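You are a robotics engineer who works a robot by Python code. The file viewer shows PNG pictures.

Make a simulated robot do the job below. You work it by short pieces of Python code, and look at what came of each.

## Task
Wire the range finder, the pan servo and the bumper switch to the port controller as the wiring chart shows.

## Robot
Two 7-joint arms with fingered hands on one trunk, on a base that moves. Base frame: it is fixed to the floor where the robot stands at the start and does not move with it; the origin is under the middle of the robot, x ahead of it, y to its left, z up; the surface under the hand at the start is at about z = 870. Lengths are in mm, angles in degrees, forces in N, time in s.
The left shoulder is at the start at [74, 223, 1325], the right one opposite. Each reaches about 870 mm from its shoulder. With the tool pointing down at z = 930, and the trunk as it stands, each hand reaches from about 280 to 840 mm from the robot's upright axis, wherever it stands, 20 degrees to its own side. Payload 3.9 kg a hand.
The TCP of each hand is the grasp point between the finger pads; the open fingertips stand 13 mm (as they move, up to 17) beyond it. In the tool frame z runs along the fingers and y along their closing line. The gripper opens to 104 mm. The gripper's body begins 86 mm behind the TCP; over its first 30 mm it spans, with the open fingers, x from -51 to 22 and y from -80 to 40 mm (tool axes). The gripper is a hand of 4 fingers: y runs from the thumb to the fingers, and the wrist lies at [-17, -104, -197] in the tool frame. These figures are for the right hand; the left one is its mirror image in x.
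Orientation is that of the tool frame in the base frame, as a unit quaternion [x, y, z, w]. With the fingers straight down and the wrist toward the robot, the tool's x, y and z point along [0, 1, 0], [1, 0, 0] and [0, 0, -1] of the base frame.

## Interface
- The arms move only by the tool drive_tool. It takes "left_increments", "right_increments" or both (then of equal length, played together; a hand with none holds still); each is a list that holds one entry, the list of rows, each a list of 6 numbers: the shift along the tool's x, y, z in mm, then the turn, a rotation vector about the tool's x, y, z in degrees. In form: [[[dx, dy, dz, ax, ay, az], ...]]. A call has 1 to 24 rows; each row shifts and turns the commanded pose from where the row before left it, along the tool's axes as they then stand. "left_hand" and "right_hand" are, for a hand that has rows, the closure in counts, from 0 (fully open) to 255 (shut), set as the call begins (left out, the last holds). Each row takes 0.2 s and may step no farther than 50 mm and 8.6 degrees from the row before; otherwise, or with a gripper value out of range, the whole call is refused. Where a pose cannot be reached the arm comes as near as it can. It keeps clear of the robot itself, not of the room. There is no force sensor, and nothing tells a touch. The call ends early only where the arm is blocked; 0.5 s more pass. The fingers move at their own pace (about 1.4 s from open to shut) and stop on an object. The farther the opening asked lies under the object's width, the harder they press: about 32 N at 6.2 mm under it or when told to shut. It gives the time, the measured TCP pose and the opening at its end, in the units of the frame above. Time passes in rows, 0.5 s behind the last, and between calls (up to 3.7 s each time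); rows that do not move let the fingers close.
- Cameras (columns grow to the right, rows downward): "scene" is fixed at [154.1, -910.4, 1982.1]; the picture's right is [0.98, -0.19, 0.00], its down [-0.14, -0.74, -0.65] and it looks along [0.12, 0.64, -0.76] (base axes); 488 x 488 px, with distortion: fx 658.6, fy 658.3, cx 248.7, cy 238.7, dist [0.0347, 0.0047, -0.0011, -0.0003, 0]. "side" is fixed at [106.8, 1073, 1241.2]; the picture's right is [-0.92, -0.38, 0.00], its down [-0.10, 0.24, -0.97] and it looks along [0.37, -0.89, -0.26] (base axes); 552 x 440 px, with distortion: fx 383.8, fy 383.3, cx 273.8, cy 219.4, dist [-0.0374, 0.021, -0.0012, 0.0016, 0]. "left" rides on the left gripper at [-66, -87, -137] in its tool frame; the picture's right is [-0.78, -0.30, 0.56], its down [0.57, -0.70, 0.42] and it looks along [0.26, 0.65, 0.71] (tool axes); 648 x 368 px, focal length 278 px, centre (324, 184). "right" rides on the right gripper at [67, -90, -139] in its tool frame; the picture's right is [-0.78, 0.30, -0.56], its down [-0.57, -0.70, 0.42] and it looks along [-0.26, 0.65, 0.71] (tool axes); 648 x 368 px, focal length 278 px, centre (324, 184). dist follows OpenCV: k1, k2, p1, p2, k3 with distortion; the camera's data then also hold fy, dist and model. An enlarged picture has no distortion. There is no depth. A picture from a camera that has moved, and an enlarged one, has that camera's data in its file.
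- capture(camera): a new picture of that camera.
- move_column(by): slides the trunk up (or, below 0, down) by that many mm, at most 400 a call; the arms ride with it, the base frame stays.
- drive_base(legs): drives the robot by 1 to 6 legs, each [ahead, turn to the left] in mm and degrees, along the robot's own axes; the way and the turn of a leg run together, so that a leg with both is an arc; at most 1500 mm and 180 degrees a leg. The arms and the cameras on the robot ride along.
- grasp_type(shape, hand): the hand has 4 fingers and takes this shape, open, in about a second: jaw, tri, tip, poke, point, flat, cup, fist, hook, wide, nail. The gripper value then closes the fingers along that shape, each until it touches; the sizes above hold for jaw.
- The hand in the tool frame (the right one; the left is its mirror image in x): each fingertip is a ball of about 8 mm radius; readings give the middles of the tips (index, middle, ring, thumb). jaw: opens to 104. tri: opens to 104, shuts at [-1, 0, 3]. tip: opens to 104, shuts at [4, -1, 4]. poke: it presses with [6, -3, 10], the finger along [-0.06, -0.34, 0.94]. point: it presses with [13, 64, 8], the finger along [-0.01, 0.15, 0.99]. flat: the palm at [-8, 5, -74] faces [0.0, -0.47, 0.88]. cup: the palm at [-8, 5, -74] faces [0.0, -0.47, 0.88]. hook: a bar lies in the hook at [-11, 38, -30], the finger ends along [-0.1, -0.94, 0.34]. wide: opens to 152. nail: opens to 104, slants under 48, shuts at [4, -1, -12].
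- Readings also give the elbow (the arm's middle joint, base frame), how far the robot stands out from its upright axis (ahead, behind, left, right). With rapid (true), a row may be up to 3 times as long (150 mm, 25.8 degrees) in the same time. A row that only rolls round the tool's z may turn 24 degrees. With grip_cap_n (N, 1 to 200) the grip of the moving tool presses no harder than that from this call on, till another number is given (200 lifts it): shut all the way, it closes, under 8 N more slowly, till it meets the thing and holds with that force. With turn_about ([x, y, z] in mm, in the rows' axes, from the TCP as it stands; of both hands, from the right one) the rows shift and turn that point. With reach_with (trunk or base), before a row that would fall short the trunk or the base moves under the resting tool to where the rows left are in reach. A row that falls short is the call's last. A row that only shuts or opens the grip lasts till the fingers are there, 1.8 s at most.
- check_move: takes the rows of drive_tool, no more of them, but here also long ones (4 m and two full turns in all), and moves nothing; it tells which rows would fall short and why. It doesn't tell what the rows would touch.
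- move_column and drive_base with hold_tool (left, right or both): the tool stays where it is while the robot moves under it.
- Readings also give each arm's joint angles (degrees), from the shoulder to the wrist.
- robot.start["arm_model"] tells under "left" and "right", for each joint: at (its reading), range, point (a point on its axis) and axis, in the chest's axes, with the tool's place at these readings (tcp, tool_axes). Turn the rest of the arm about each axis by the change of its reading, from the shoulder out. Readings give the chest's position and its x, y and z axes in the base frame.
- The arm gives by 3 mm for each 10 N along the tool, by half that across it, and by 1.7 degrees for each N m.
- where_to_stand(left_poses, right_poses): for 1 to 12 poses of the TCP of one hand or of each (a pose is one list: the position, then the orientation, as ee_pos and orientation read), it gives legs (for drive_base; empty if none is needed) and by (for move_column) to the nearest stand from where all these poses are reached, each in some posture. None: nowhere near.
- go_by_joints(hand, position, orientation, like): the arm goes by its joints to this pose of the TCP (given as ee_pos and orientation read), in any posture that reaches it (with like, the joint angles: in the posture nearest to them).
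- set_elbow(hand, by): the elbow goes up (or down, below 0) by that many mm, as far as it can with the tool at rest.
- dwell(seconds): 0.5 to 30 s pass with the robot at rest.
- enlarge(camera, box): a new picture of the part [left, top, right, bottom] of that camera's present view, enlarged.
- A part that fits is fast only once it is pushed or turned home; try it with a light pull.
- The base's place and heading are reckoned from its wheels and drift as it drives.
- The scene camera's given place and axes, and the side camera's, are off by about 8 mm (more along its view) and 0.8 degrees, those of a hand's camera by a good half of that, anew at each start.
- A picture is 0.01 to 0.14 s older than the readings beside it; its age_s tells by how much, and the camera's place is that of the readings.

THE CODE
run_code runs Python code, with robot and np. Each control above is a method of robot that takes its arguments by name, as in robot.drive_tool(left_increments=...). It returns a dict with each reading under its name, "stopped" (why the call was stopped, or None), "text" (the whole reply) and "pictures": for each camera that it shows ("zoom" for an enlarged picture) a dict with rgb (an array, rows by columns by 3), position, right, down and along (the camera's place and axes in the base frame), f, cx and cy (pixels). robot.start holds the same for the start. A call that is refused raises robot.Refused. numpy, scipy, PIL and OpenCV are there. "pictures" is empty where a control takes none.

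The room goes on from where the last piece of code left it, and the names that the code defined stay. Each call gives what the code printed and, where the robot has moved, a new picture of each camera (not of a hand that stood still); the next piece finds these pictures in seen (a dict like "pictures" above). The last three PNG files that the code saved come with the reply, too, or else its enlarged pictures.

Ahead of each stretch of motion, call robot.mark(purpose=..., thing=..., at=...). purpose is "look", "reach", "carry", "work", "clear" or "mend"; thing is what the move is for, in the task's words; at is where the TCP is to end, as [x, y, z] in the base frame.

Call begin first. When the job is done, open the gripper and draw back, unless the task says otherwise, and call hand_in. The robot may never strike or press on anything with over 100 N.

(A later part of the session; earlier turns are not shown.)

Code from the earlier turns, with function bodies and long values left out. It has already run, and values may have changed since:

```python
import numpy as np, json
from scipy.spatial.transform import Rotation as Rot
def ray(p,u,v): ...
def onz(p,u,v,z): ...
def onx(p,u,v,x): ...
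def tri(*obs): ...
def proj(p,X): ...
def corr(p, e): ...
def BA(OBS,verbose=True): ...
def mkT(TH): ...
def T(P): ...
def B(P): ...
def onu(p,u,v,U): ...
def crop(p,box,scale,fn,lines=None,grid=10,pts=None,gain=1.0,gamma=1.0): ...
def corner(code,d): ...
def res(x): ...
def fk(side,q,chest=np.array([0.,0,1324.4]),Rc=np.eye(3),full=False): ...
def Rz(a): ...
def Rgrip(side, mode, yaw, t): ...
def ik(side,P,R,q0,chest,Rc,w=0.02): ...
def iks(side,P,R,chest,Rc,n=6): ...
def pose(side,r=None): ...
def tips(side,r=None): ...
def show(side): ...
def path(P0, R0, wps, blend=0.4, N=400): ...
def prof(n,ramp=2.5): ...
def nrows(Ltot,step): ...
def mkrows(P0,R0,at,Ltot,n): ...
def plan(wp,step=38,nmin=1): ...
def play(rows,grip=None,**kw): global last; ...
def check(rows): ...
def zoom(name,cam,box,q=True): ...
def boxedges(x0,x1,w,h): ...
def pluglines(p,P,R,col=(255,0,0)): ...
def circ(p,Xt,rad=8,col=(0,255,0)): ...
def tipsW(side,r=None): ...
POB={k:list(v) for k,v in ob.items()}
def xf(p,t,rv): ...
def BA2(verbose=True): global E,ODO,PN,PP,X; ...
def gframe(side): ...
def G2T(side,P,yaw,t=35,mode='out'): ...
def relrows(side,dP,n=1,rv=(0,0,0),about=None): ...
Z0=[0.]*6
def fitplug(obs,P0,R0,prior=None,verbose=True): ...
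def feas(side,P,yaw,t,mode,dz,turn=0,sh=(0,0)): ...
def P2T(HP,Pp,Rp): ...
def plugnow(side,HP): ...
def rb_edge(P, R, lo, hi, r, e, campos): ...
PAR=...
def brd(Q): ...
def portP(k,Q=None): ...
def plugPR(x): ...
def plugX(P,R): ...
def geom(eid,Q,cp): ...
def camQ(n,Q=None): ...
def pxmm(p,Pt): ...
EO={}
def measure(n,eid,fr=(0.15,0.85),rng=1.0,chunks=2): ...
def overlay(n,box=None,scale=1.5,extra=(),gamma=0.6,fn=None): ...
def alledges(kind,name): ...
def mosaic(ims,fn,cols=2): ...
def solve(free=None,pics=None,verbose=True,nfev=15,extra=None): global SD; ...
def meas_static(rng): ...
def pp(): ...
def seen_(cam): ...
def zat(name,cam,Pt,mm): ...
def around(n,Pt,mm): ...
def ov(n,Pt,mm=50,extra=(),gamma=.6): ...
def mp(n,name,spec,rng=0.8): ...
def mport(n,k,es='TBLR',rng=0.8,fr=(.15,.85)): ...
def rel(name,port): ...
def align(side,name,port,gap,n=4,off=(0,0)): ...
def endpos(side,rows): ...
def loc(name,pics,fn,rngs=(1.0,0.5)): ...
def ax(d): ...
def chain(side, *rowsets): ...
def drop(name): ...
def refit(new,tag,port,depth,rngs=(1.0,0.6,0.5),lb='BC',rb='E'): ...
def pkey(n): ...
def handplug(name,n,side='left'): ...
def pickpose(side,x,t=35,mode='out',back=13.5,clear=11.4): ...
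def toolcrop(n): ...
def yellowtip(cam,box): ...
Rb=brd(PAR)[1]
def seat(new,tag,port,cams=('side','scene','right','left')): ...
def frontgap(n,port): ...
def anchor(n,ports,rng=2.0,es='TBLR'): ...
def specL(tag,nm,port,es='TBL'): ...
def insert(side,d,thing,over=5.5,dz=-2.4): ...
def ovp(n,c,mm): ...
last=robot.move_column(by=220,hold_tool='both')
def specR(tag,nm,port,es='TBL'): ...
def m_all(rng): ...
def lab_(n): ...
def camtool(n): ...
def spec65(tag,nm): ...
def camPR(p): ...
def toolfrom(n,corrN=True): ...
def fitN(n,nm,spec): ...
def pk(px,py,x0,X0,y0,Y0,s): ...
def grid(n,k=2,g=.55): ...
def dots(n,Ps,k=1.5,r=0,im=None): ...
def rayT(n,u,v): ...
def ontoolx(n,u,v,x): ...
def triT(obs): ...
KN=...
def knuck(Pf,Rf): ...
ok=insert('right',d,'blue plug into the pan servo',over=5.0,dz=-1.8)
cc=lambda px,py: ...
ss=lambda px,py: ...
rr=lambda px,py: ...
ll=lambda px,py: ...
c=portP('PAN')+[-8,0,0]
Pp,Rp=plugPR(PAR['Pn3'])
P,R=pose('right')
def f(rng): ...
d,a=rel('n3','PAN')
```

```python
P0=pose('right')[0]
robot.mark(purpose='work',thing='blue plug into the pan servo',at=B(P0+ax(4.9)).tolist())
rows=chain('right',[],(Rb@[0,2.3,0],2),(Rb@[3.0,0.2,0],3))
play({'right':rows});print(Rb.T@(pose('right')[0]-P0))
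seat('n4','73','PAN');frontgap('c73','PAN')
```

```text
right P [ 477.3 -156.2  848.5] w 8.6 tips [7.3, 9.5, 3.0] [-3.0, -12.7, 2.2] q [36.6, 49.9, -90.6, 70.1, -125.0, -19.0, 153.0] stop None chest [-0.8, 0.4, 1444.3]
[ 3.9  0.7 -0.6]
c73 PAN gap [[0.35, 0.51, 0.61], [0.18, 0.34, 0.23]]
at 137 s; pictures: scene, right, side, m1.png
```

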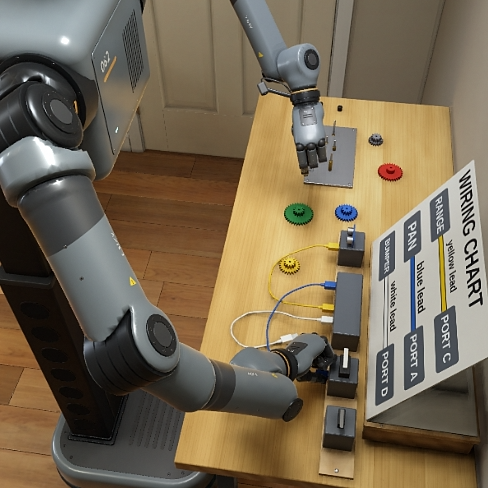

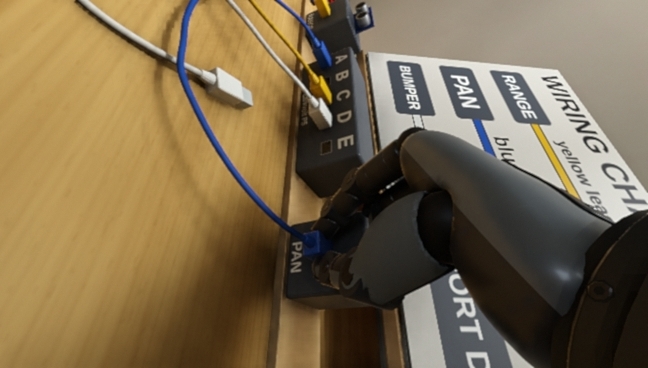

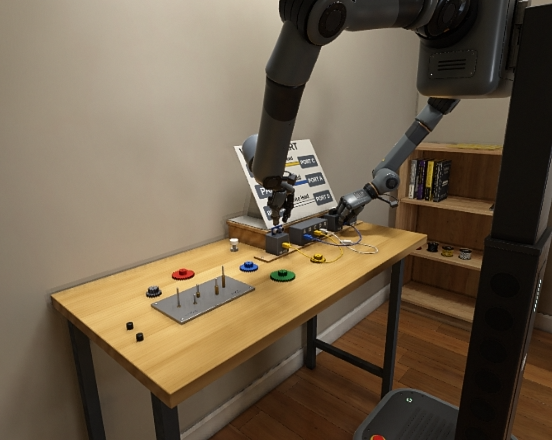

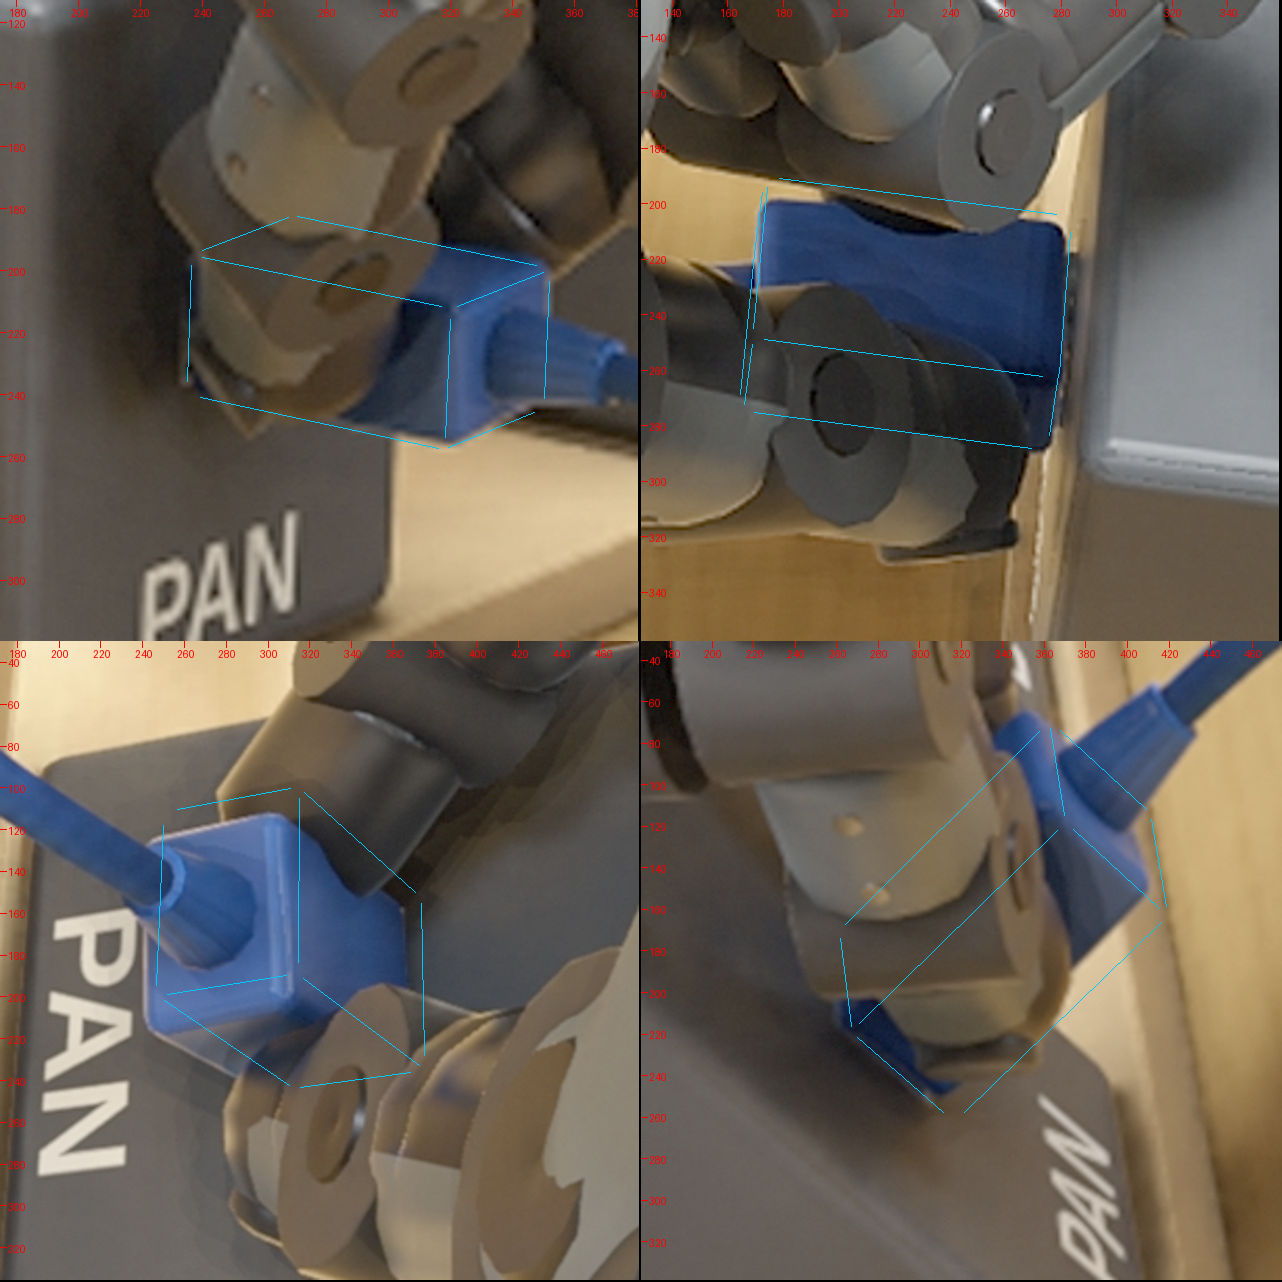

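```python
P0=pose('right')[0]
rows=chain('right',[],(Rb@[0.4,1.2,0],1),(Rb@[1.4,0.3,0],2))
play({'right':rows});print(Rb.T@(pose('right')[0]-P0))
seat('n4','74','PAN');frontgap('c74','PAN')
c=portP('PAN')+[-4,0,0]
mosaic([ov('c73',c,30),ov('c74',c,30),ov('c57',portP('A')+[-4,0,0],30),ov('c43',portP('C')+[-4,0,0],30)],'m2.png')
```

```text
right P [ 478.6 -155.9  847.7] w 8.8 tips [7.3, 9.5, 3.0] [-2.0, -14.3, 1.8] q [36.7, 49.7, -90.6, 69.9, -124.9, -18.8, 153.0] stop None chest [-2.1, -0.2, 1445.3]
[ 1.4  0.4 -0.8]
c74 PAN gap [[-0.29, -0.08], [-0.25, -0.19, -0.19]]
at 137 s; pictures: scene, side, m1.png, m2.png
```

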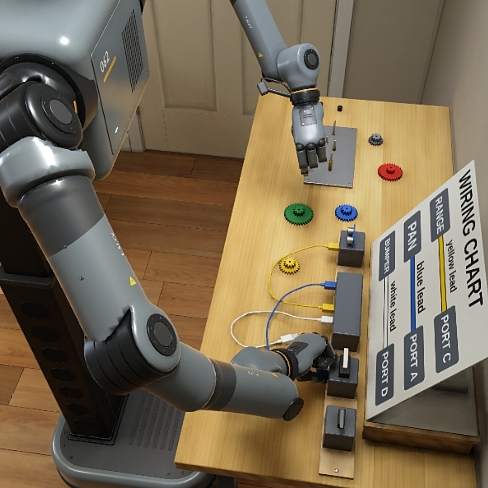

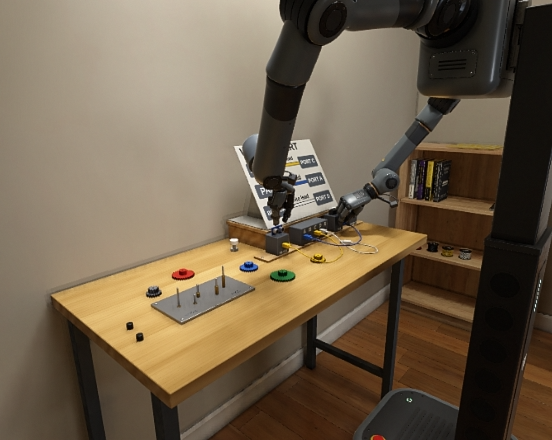

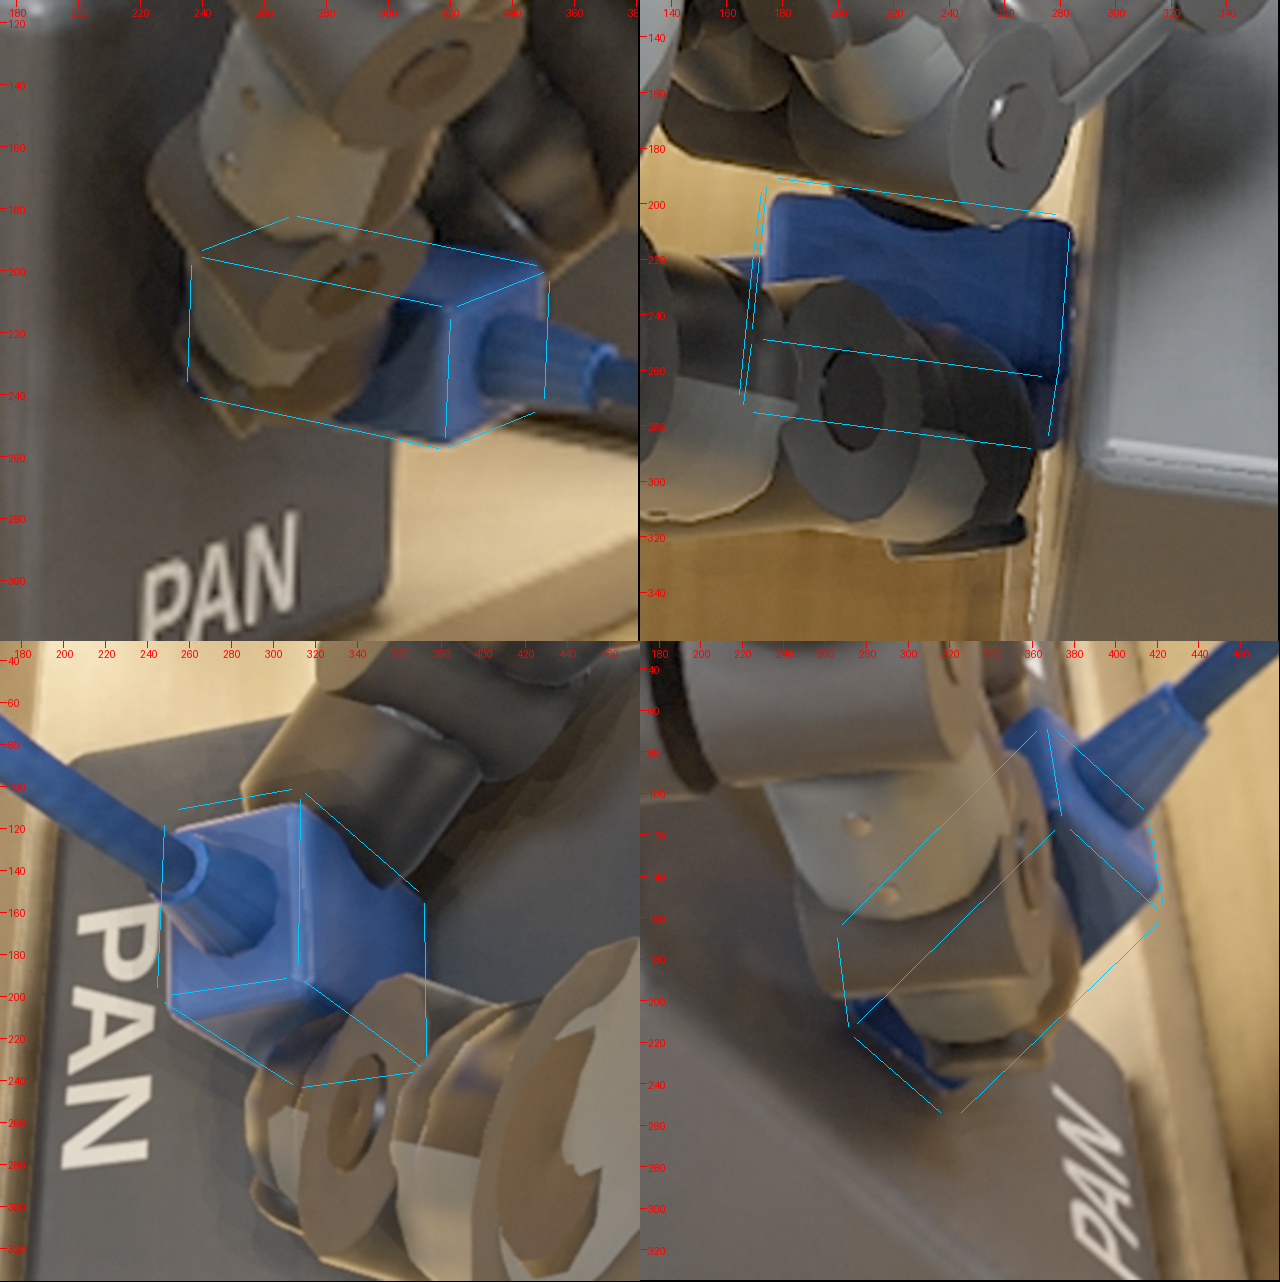

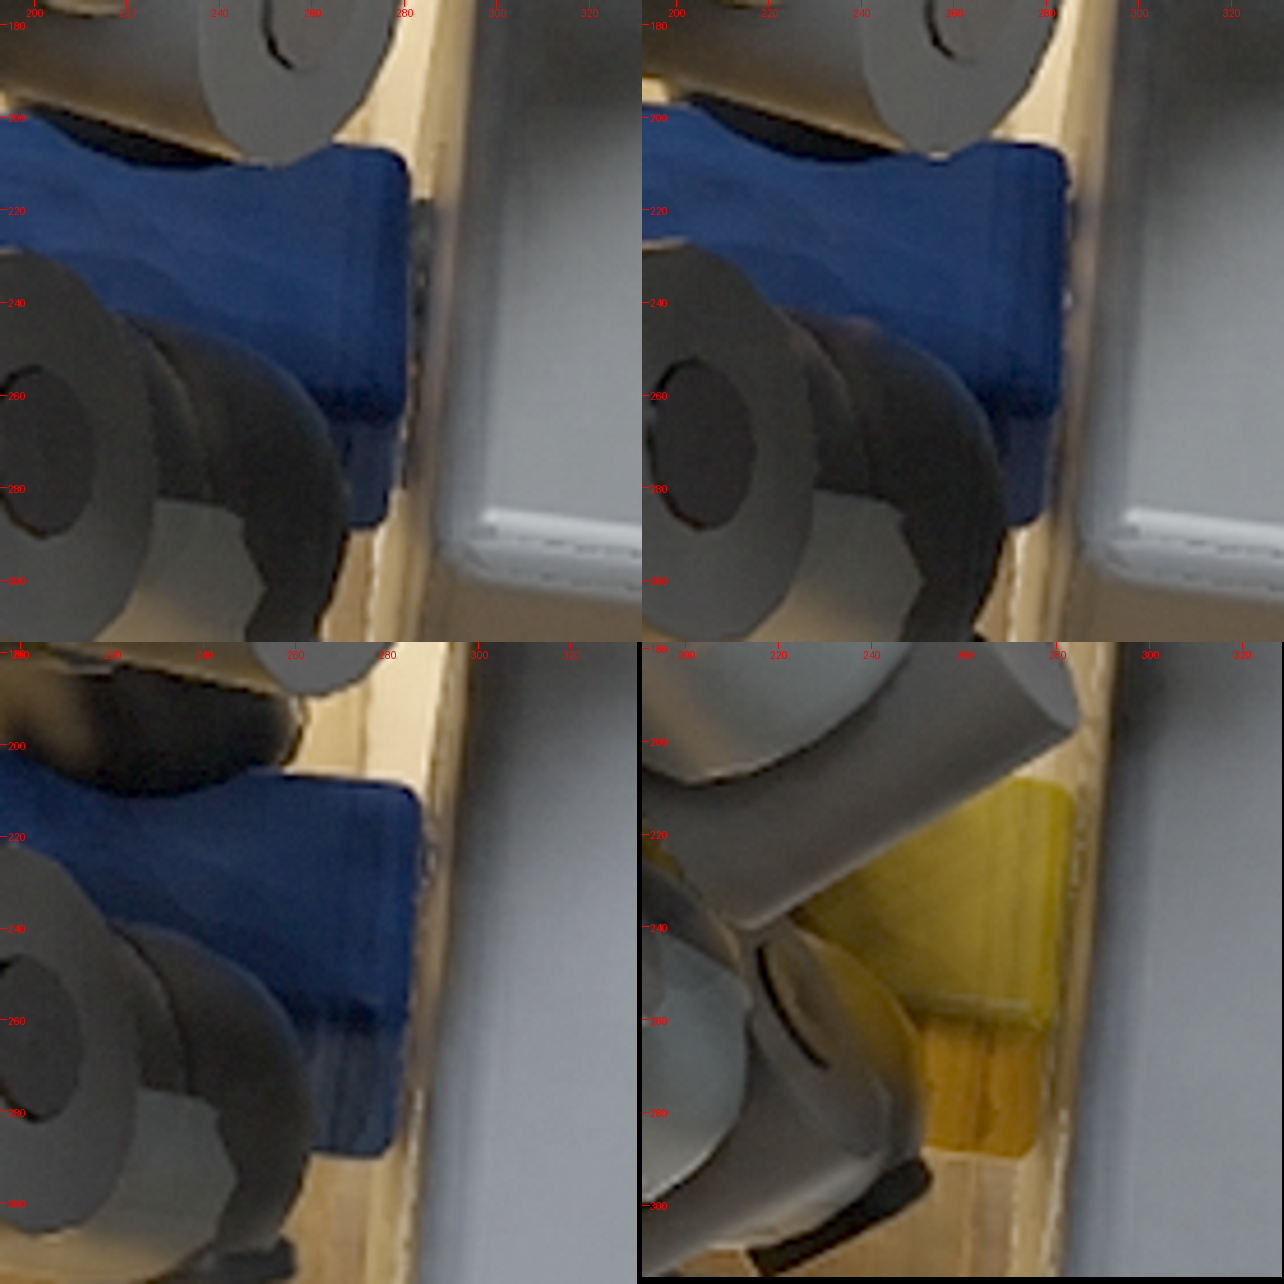

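```python
P0=pose('right')[0]
robot.mark(purpose='work',thing='light pull on the blue plug in the pan servo',at=B(P0+ax(-1)).tolist())
play({'right':relrows('right',Rb@[-8.8,-2.6,1.3],3)});print(Rb.T@(pose('right')[0]-P0))
seat('n4','75','PAN');frontgap('c75','PAN')
cw=np.array([403,-64,806.]);zat('c76','scene',cw,200);zat('s76','side',cw,200);zat('l76','left',cw,200);zat('r76','right',cw,110)
mosaic([grid(n,1.4) for n in ('c76','s76','l76','r76')],'m2.png')
```

```text
right P [ 476.9 -157.5  848.4] w 8.7 tips [7.3, 9.5, 3.0] [-3.8, -13.6, 1.4] q [35.8, 50.4, -89.8, 70.7, -124.3, -19.0, 151.5] stop None chest [0.6, -0.2, 1444.1]
[-1.7 -1.7  0.7]
c75 PAN gap [[-0.24, -0.24], [-0.3, -0.25, -0.14]]
at 138 s; pictures: scene, side, m1.png, m2.png
```

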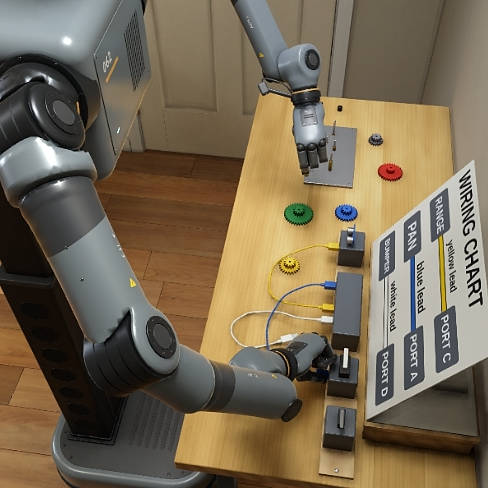

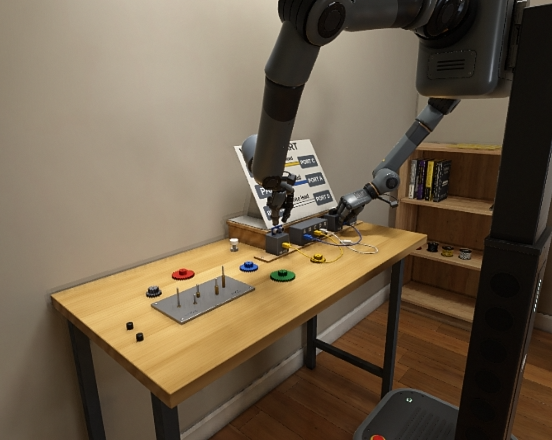

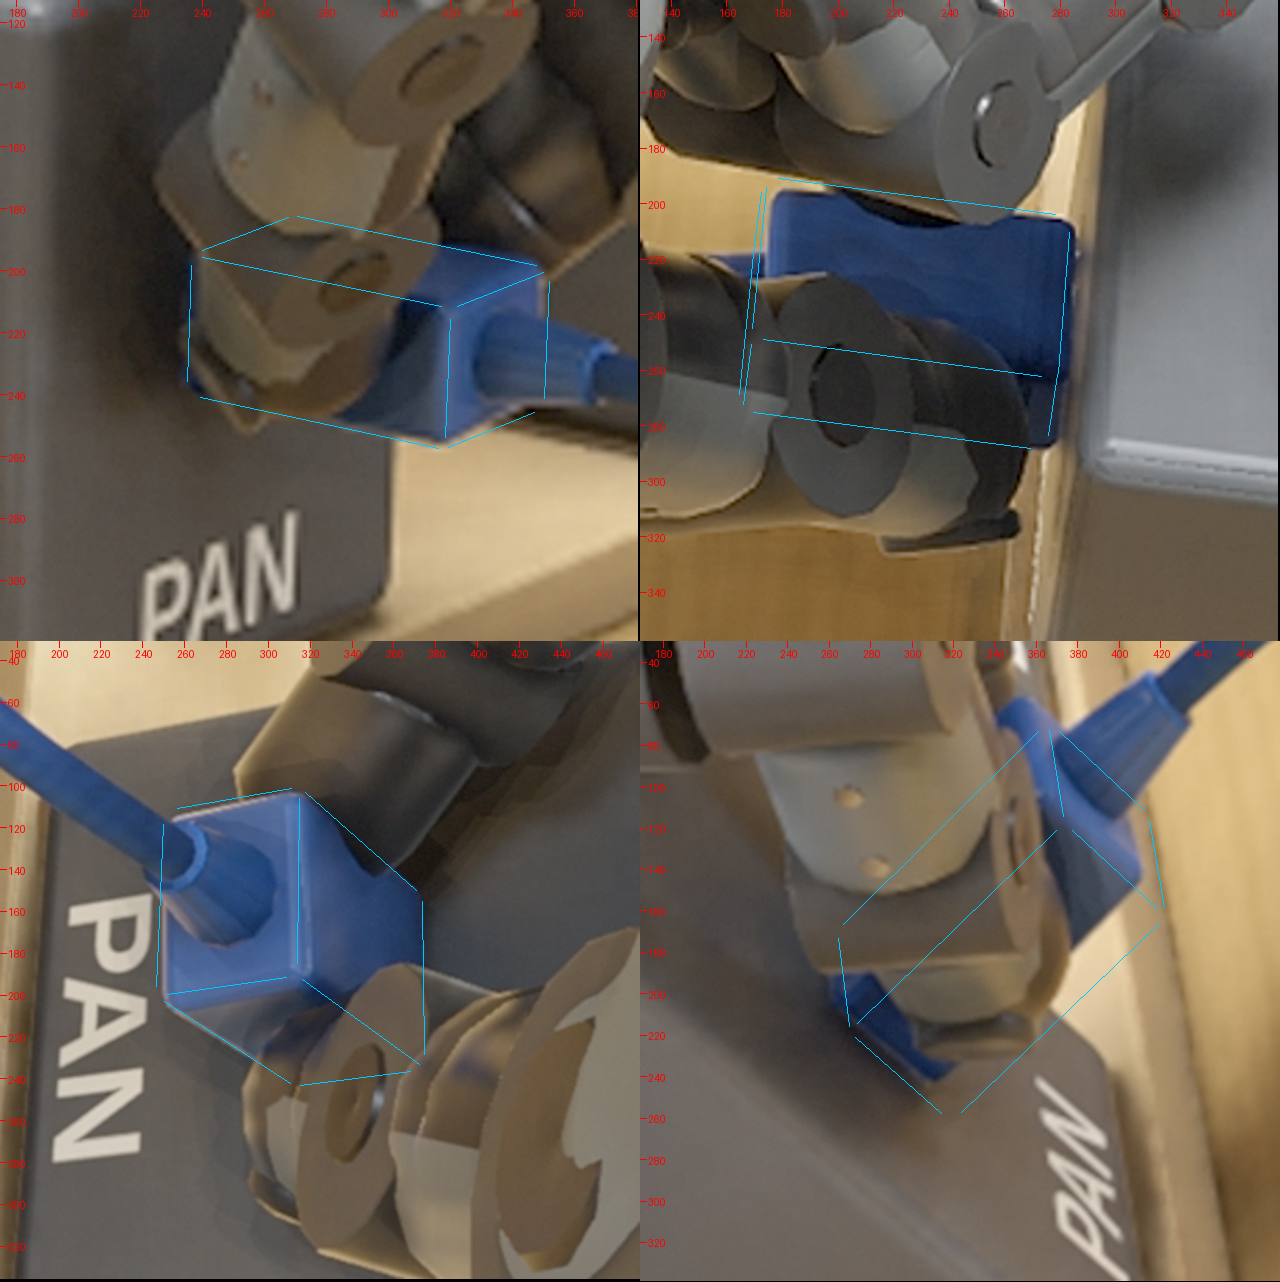

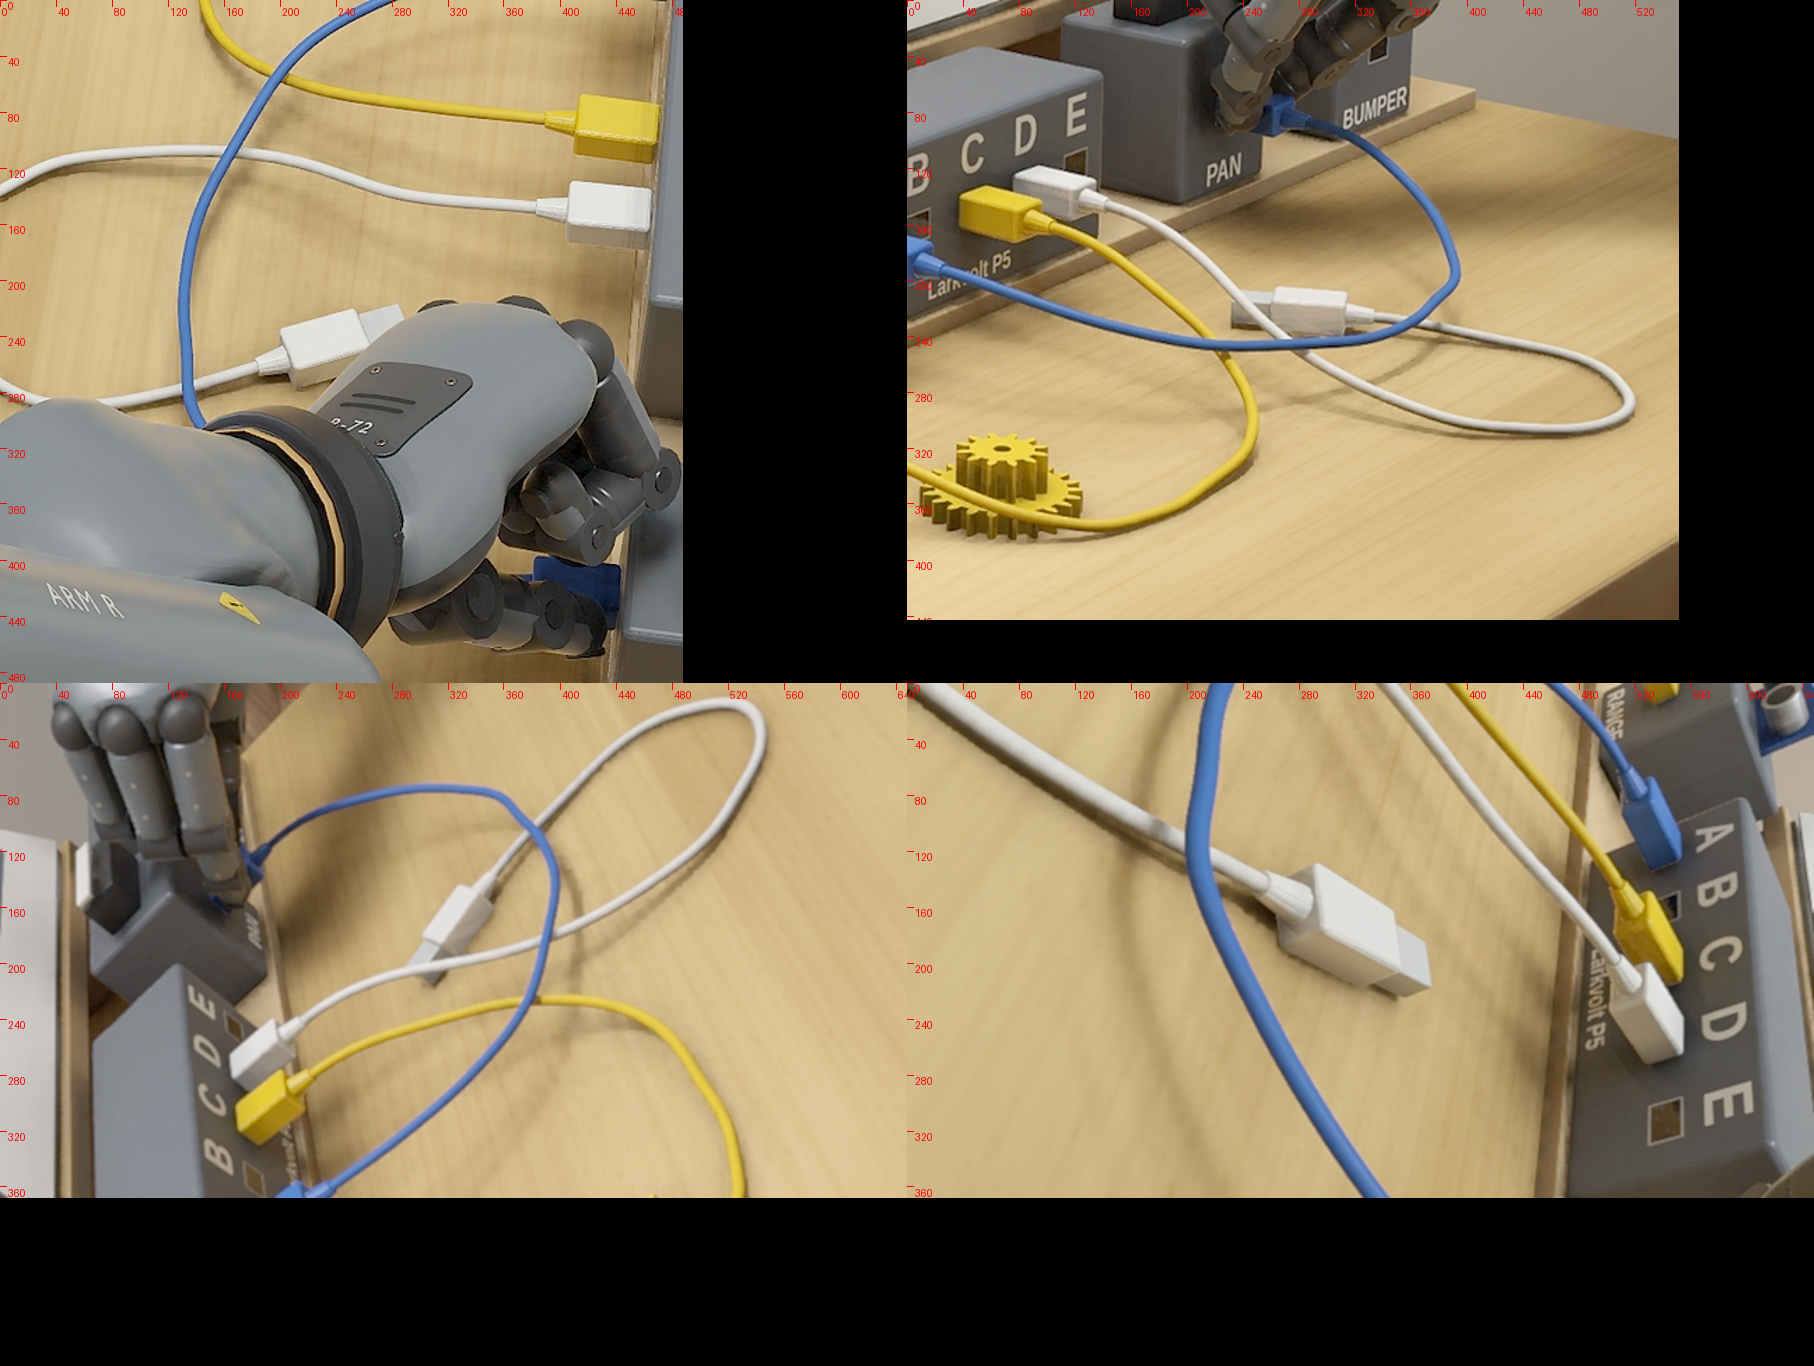

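```python
P0=pose('right')[0]
play({'right':relrows('right',Rb@[-2.0,-0.3,0.3],1)});print(Rb.T@(pose('right')[0]-P0))
zat('c77','scene',portP('PAN')+[-8,0,0],105);frontgap('c77','PAN')
cw=np.array([405,-63,806.]);zat('c78','scene',cw,110);zat('s78','side',cw,75);zat('l78','left',cw,80);zat('r78','right',cw,60)
PAR['Pw3']=np.array([414,-59.5,805.9,23,0,0.])
mosaic([ov(n,cw,60,extra=alledges('nose','w3')+alledges('body','w3')) for n in ('s78','c78','r78','l78')],'m1.png')
```

```text
right P [ 476.8 -157.6  848.6] w 8.6 tips [7.3, 9.5, 3.0] [-3.8, -13.6, 1.4] q [35.7, 50.4, -89.8, 70.9, -124.3, -19.1, 151.4] stop None chest [1.1, -0.4, 1444.2]
[-0.1 -0.   0.2]
c77 PAN gap [[-0.24, -0.24], [-0.3, -0.25, -0.14]]
at 139 s; pictures: scene, side, m1.png
```

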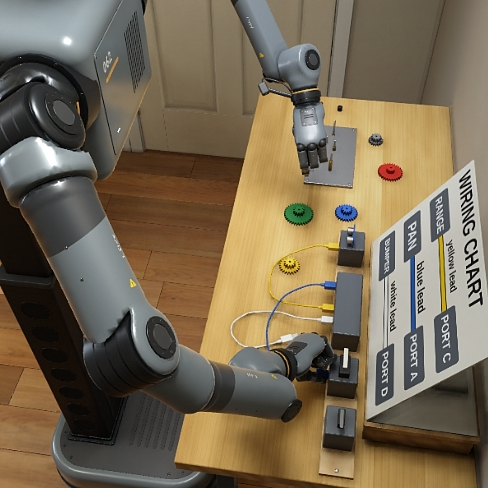

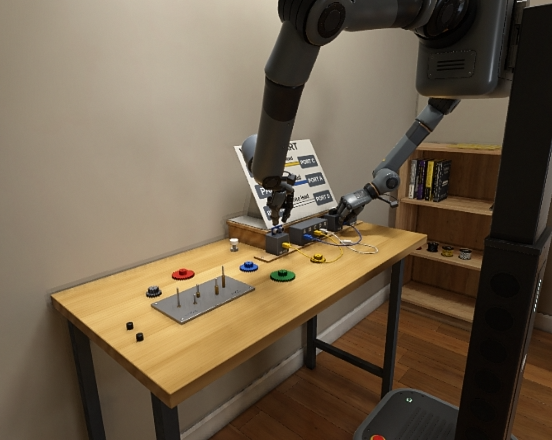

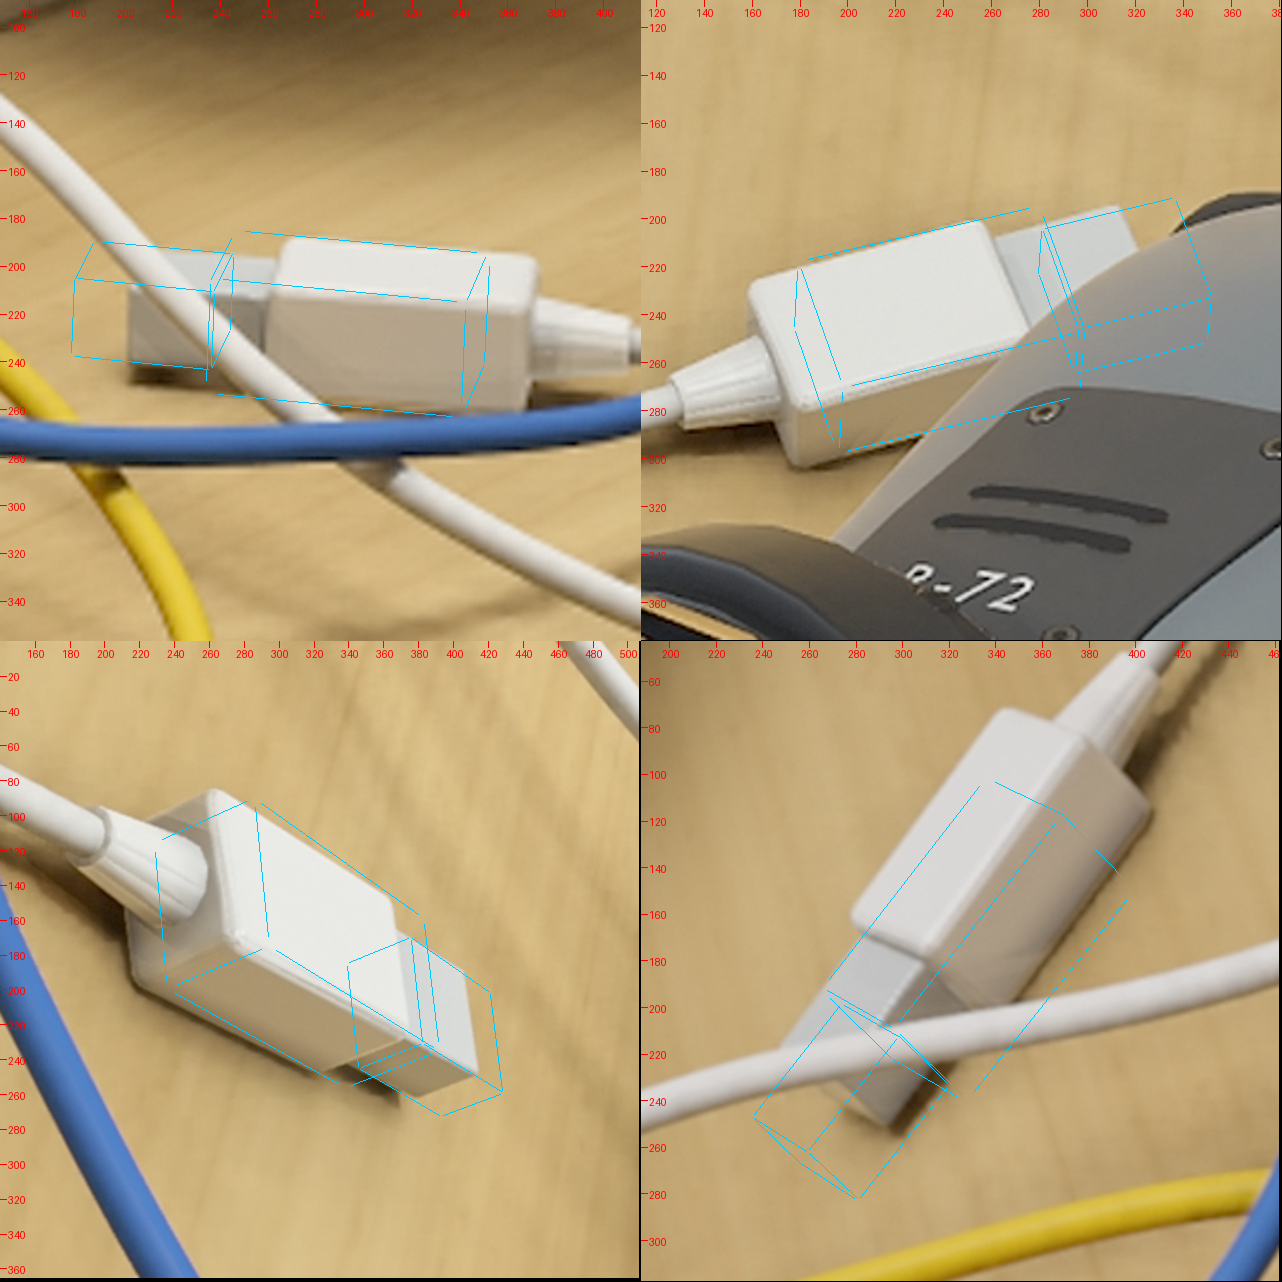

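```python
PAR['Pw3'][:3]+=Rz(23)@[-4.8,0,0]
def f(rng):
    mp('c78','w3','bLT bKT bRB:.05,.5 bRT:.05,.8 nLT bKR',rng);mp('s78','w3','bRT:.1,.9 nFL nLB:.55,.95 bKL:.1,.8',rng)
    mp('r78','w3','bLT bRB nFT nLT:.5,.9 bKB:.05,.3 nRB:.6,.9',rng)
loc('w3',['s78','c78','r78'],f,(1.2,0.7,0.5));print(PAR['Pw3'],PAR[('N',pkey('r78'))])
mosaic([ov(n,cw,60,extra=alledges('nose','w3')+alledges('body','w3')) for n in ('s78','c78','r78')],'m1.png')
# blue arc: intersect curves of scene and side pictures
def curve3(nA,ptsA,nB,ptsB):
    ptsB=np.array(ptsB,float);tb=np.linspace(0,len(ptsB)-1,400);cb_=np.c_[np.interp(tb,np.arange(len(ptsB)),ptsB[:,0]),np.interp(tb,np.arange(len(ptsB)),ptsB[:,1])];out=[]
    for u,v in ptsA:
        O,d_=rayT(nA,u,v);zs=np.linspace(800,860,121);Ps=O+np.outer((zs-O[2])/d_[2],d_);q=proj(camQ(nB),B(Ps));D=np.linalg.norm(q[:,None]-cb_[None],axis=2).min(1);out.append(Ps[D.argmin()])
    return np.array(out)
bs=[(x-907,y_) for x,y_ in [(945,268),(1050,305),(1130,333),(1230,346),(1330,343),(1400,327),(1445,295),(1456,268),(1440,215),(1400,165),(1350,133),(1310,123)]]
bc=[(380,3),(320,35),(275,85),(235,150),(200,215),(185,290),(186,360),(200,422)]
BLU=curve3('c76',np.array(bc)/1.4,'s76',np.array(bs)/1.4);print(BLU)
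ws=[(x-907,y_) for x,y_ in [(1105,203),(1170,235),(1230,290),(1290,345),(1360,395),(1440,422),(1540,431),(1610,421),(1632,400)]]
WHT=curve3('c76',np.array([(535,206),(450,201),(380,188),(310,165),(230,152),(150,151),(70,158),(5,190)])/1.4,'s76',np.array(ws)/1.4);print(WHT)
```

```text
med res 0.39 n 30 outliers []
sd [0.07, 0.06, 0.05, 0.24, 0.23, 0.83]
[409.4 -61.2 806.   25.7  -0.1   1.5] [-0.4  0.5  0.1  0.   0.   0. ]
[[ 402.8   43.6  829. ]
 [ 385.8   31.7  825.5]
 [ 374.2   14.2  821.5]
 [ 364.8   -8.6  818. ]
 [ 360.2  -61.2  860. ]
 [ 358.1  -77.   844.5]
 [ 360.2  -89.8  828. ]
 [ 366.1 -103.9  818.5]]
[[455.1 -31.4 840. ]
 [430.4 -29.6 835. ]
 [409.5 -23.1 828. ]
 [387.8 -13.7 822. ]
 [363.1  -6.8 814. ]
 [338.6  -4.9 807. ]
 [314.6  -8.7 804. ]
 [296.7 -21.9 802.5]]
at 139 s; pictures: m1.png
```

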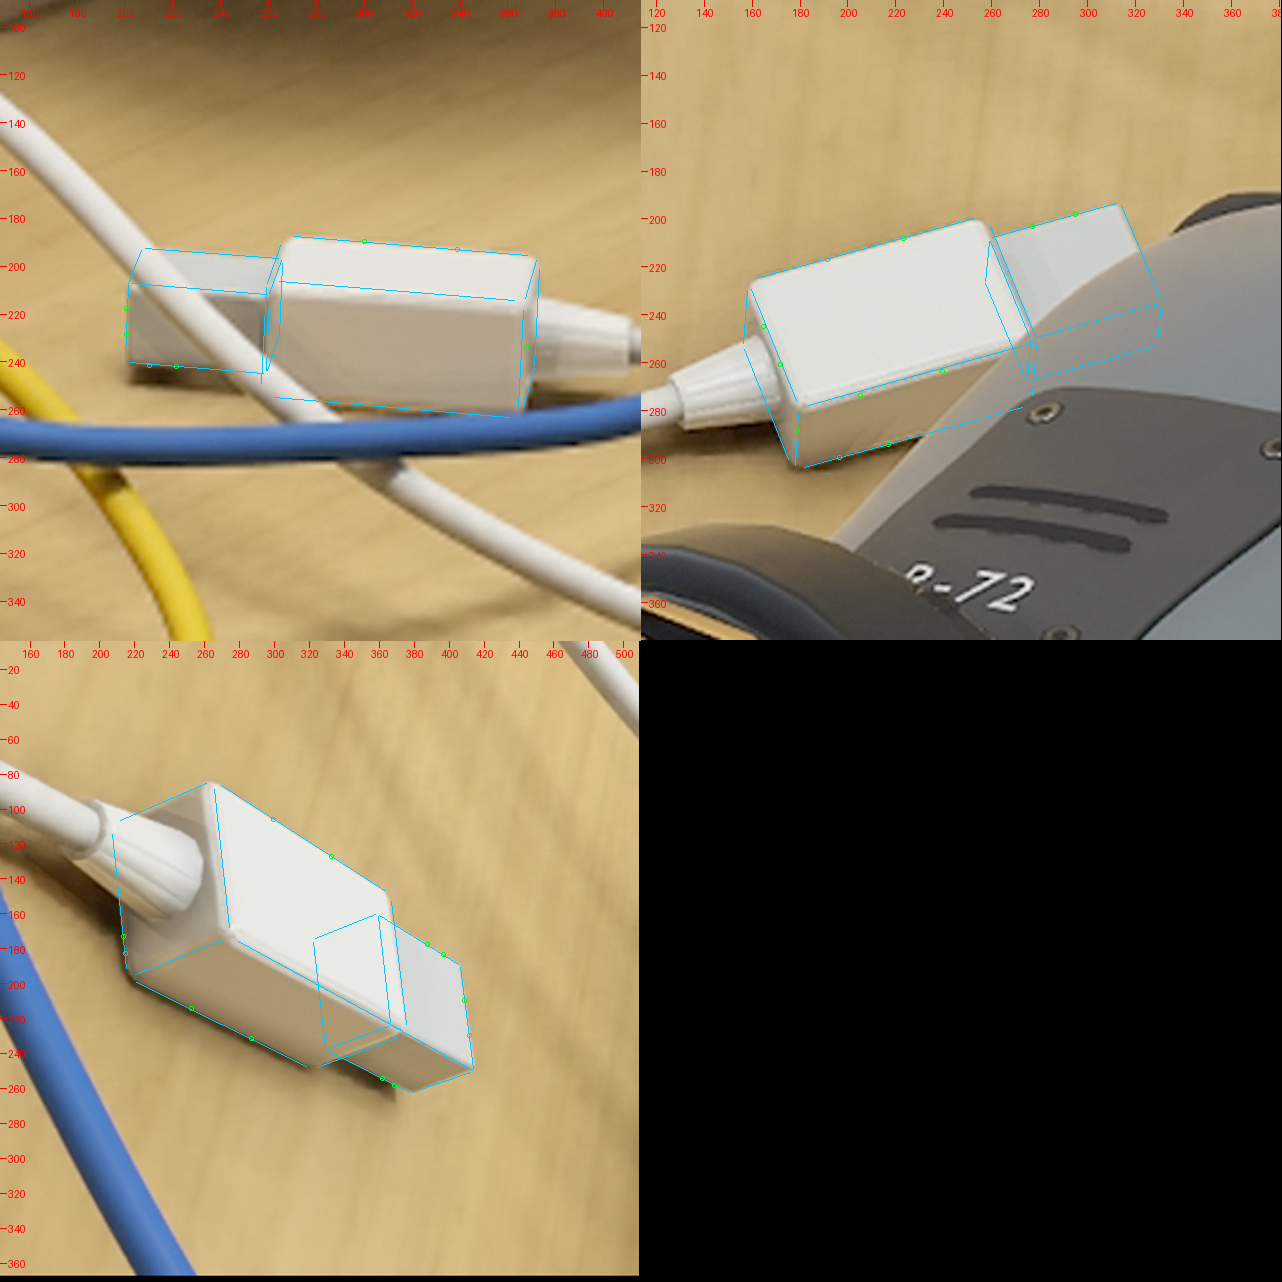

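```python
y=PAR['Pw3'].copy();y[2]=805.9;y[4:]=0
pin=y[:3]+Rz(y[3])@[-15,0,0];pin[2]=811.0
tgp=G2T('right',pin,y[3],33);hov=(tgp[0]+[0,0,10],tgp[1])
P,R=pose('right')
wp=[(P+[-22,0,36],R),G2T('right',(418,-105,882),14,33),G2T('right',pin+[0,0,48],y[3]-1,33),hov]
rows=plan({'right':wp});print(len(rows['right']));check(rows)
Pp,Rp=plugPR(y);H0=(tgp[1].T@(Pp-tgp[0]),tgp[1].T@Rp)
seq=[wp[0],hov,tgp,(tgp[0]+[0,0,60],tgp[1]),P2T(H0,np.array([425,-160,905.]),Rz(8)),P2T(H0,portP('BUMP')+ax(-30),Rb),P2T(H0,portP('BUMP')+ax(8),Rb)]
def longrows(P,R,seq):
    out=[]
    for P2,R2 in seq:
        out.append((R.T@(P2-P)).tolist()+Rot.from_matrix(R.T@R2).as_rotvec(degrees=True).tolist());P,R=P2,R2
    return out
r_=robot.check_move(right_increments=[longrows(P,R,seq)]);print(r_['text'])
print(pose('right')[0], P2T(H0,portP('BUMP'),Rb)[0]);knuck(*P2T(H0,portP('BUMP'),Rb))
```

```text
9
9 rows: every row is in reach
right fingertips at the last pose, as now bent (base frame): [[348.0, -181.0, 821.0], [330.0, -201.0, 880.0], [342.0, -207.0, 895.0], [354.0, -205.0, 824.0]]
every row is in reach
right fingertips at the last pose, as now bent (base frame): [[368.0, -391.0, 846.0], [343.0, -401.0, 905.0], [351.0, -412.0, 919.0], [363.0, -415.0, 848.0]]
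[ 476.8 -157.6  848.6] [ 473.5 -260.7  849.8]
ringPIP front [ 497.2 -251.9  899.7] low [ 484.3 -252.3  890.5] lowest past the face 898.2
ringDIP front [ 483.6 -275.8  901. ] low [ 470.6 -276.2  891.8] lowest past the face None
ringMCP front [ 472.7 -243.5  939.1] low [ 465.3 -246.   933.4] lowest past the face None
midPIP front [ 484.  -236.3  883.8] low [ 471.1 -236.7  874.5] lowest past the face None
at 139 s; pictures: scene, side
```

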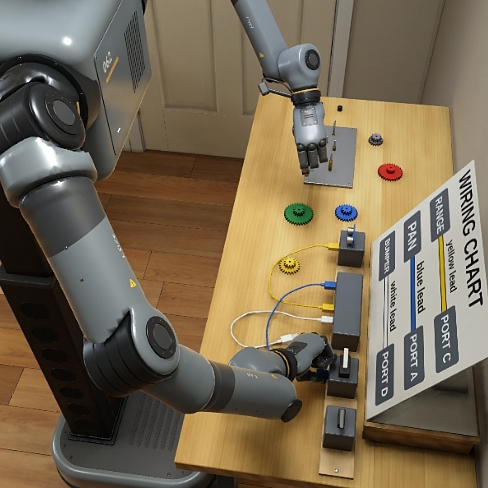

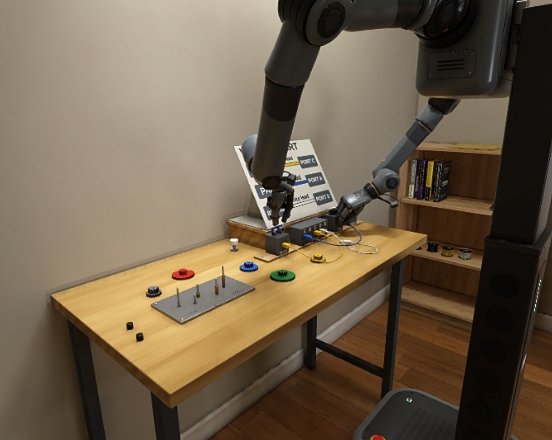

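```python
P,R=toolfrom('r65');kopen=ontoolx('c65',287,118,-42);P,R=toolfrom('r66');k208=ontoolx('c66',310,145,-42);print(kopen,k208,KN['ringPIP'])
P,R=pose('right');ph=np.linspace(0,2*np.pi,73)
for v in (kopen,KN['ringPIP']):
    W=P+np.concatenate([v+np.c_[np.full(73,dx),8.7*np.cos(ph),8.7*np.sin(ph)] for dx in (0,15)])@R.T
    print(W[W[:,0].argmax()],'dist to servo edge',np.hypot(np.maximum(505.3-W[:,0],0),np.maximum(W[:,2]-887.7,0)).min(),'horn',np.hypot(np.maximum(511-W[:,0],0),np.maximum(W[:,2]-895,0)).min())
```

```text
[-42.   19.2 -32.6] [-42.   23.1 -34.2] [-42.   19.6 -36.6]
[ 503.3 -150.9  895. ] dist to servo edge 6.341735148798379 horn 7.682789815567617
[ 501.2 -150.7  898.4] dist to servo edge 10.381233193423164 horn 10.233151320790746
at 139 s; pictures: none, as the robot has not moved
```

```python
P,R=pose('right')
robot.mark(purpose='clear',thing='blue plug in the pan servo',at=B(P+[-22,0,36]).tolist())
play({'right':[Z0]*2},grip={'right':196})
P,R=pose('right')
wp=[(P+[-24,0,34],R),G2T('right',(418,-105,880),14,33),G2T('right',pin+[0,0,48],y[3]-1,33),hov]
rows=plan({'right':wp},step=32);print(len(rows['right']))
robot.mark(purpose='reach',thing='loose plug of the white lead',at=B(hov[0]).tolist())
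play(rows);print('out of reach' in last['text']);print(tipsW('right')[[0,3]])
c=y[:3]+Rz(y[3])@[-8,0,0]
zat('c79','scene',c,110);zat('s79','side',c,75);zat('r79','right',c,60);zat('l79','left',c,80)
mosaic([ov(n,c,60,extra=alledges('nose','w3')+alledges('body','w3')) for n in ('c79','s79','r79','l79')],'m1.png')
zat('c80','scene',portP('PAN')+[-8,0,0],105);frontgap('c80','PAN')
```

```text
right P [ 475.8 -155.5  849.8] w 25.5 tips [8.1, 19.2, 3.5] [0.2, -20.8, 3.0] q [35.7, 50.6, -89.9, 71.2, -124.3, -19.1, 151.3] stop None chest [0.4, 0.2, 1444.2]
10
right P [395.6 -68.2 823.8] w 25.8 tips [8.1, 19.2, 3.5] [0.2, -20.8, 3.0] q [48.0, 38.8, -110.8, 68.7, -135.1, -26.0, 156.1] stop None chest [0.5, 0.3, 1444.6]
False
[[386.5 -49.4 820.2]
 [401.  -87.5 817.4]]
c80 PAN gap [[-0.19, -0.08, 0.03], [-0.25, -0.36]]
at 142 s; pictures: scene, right, side, m1.png
```

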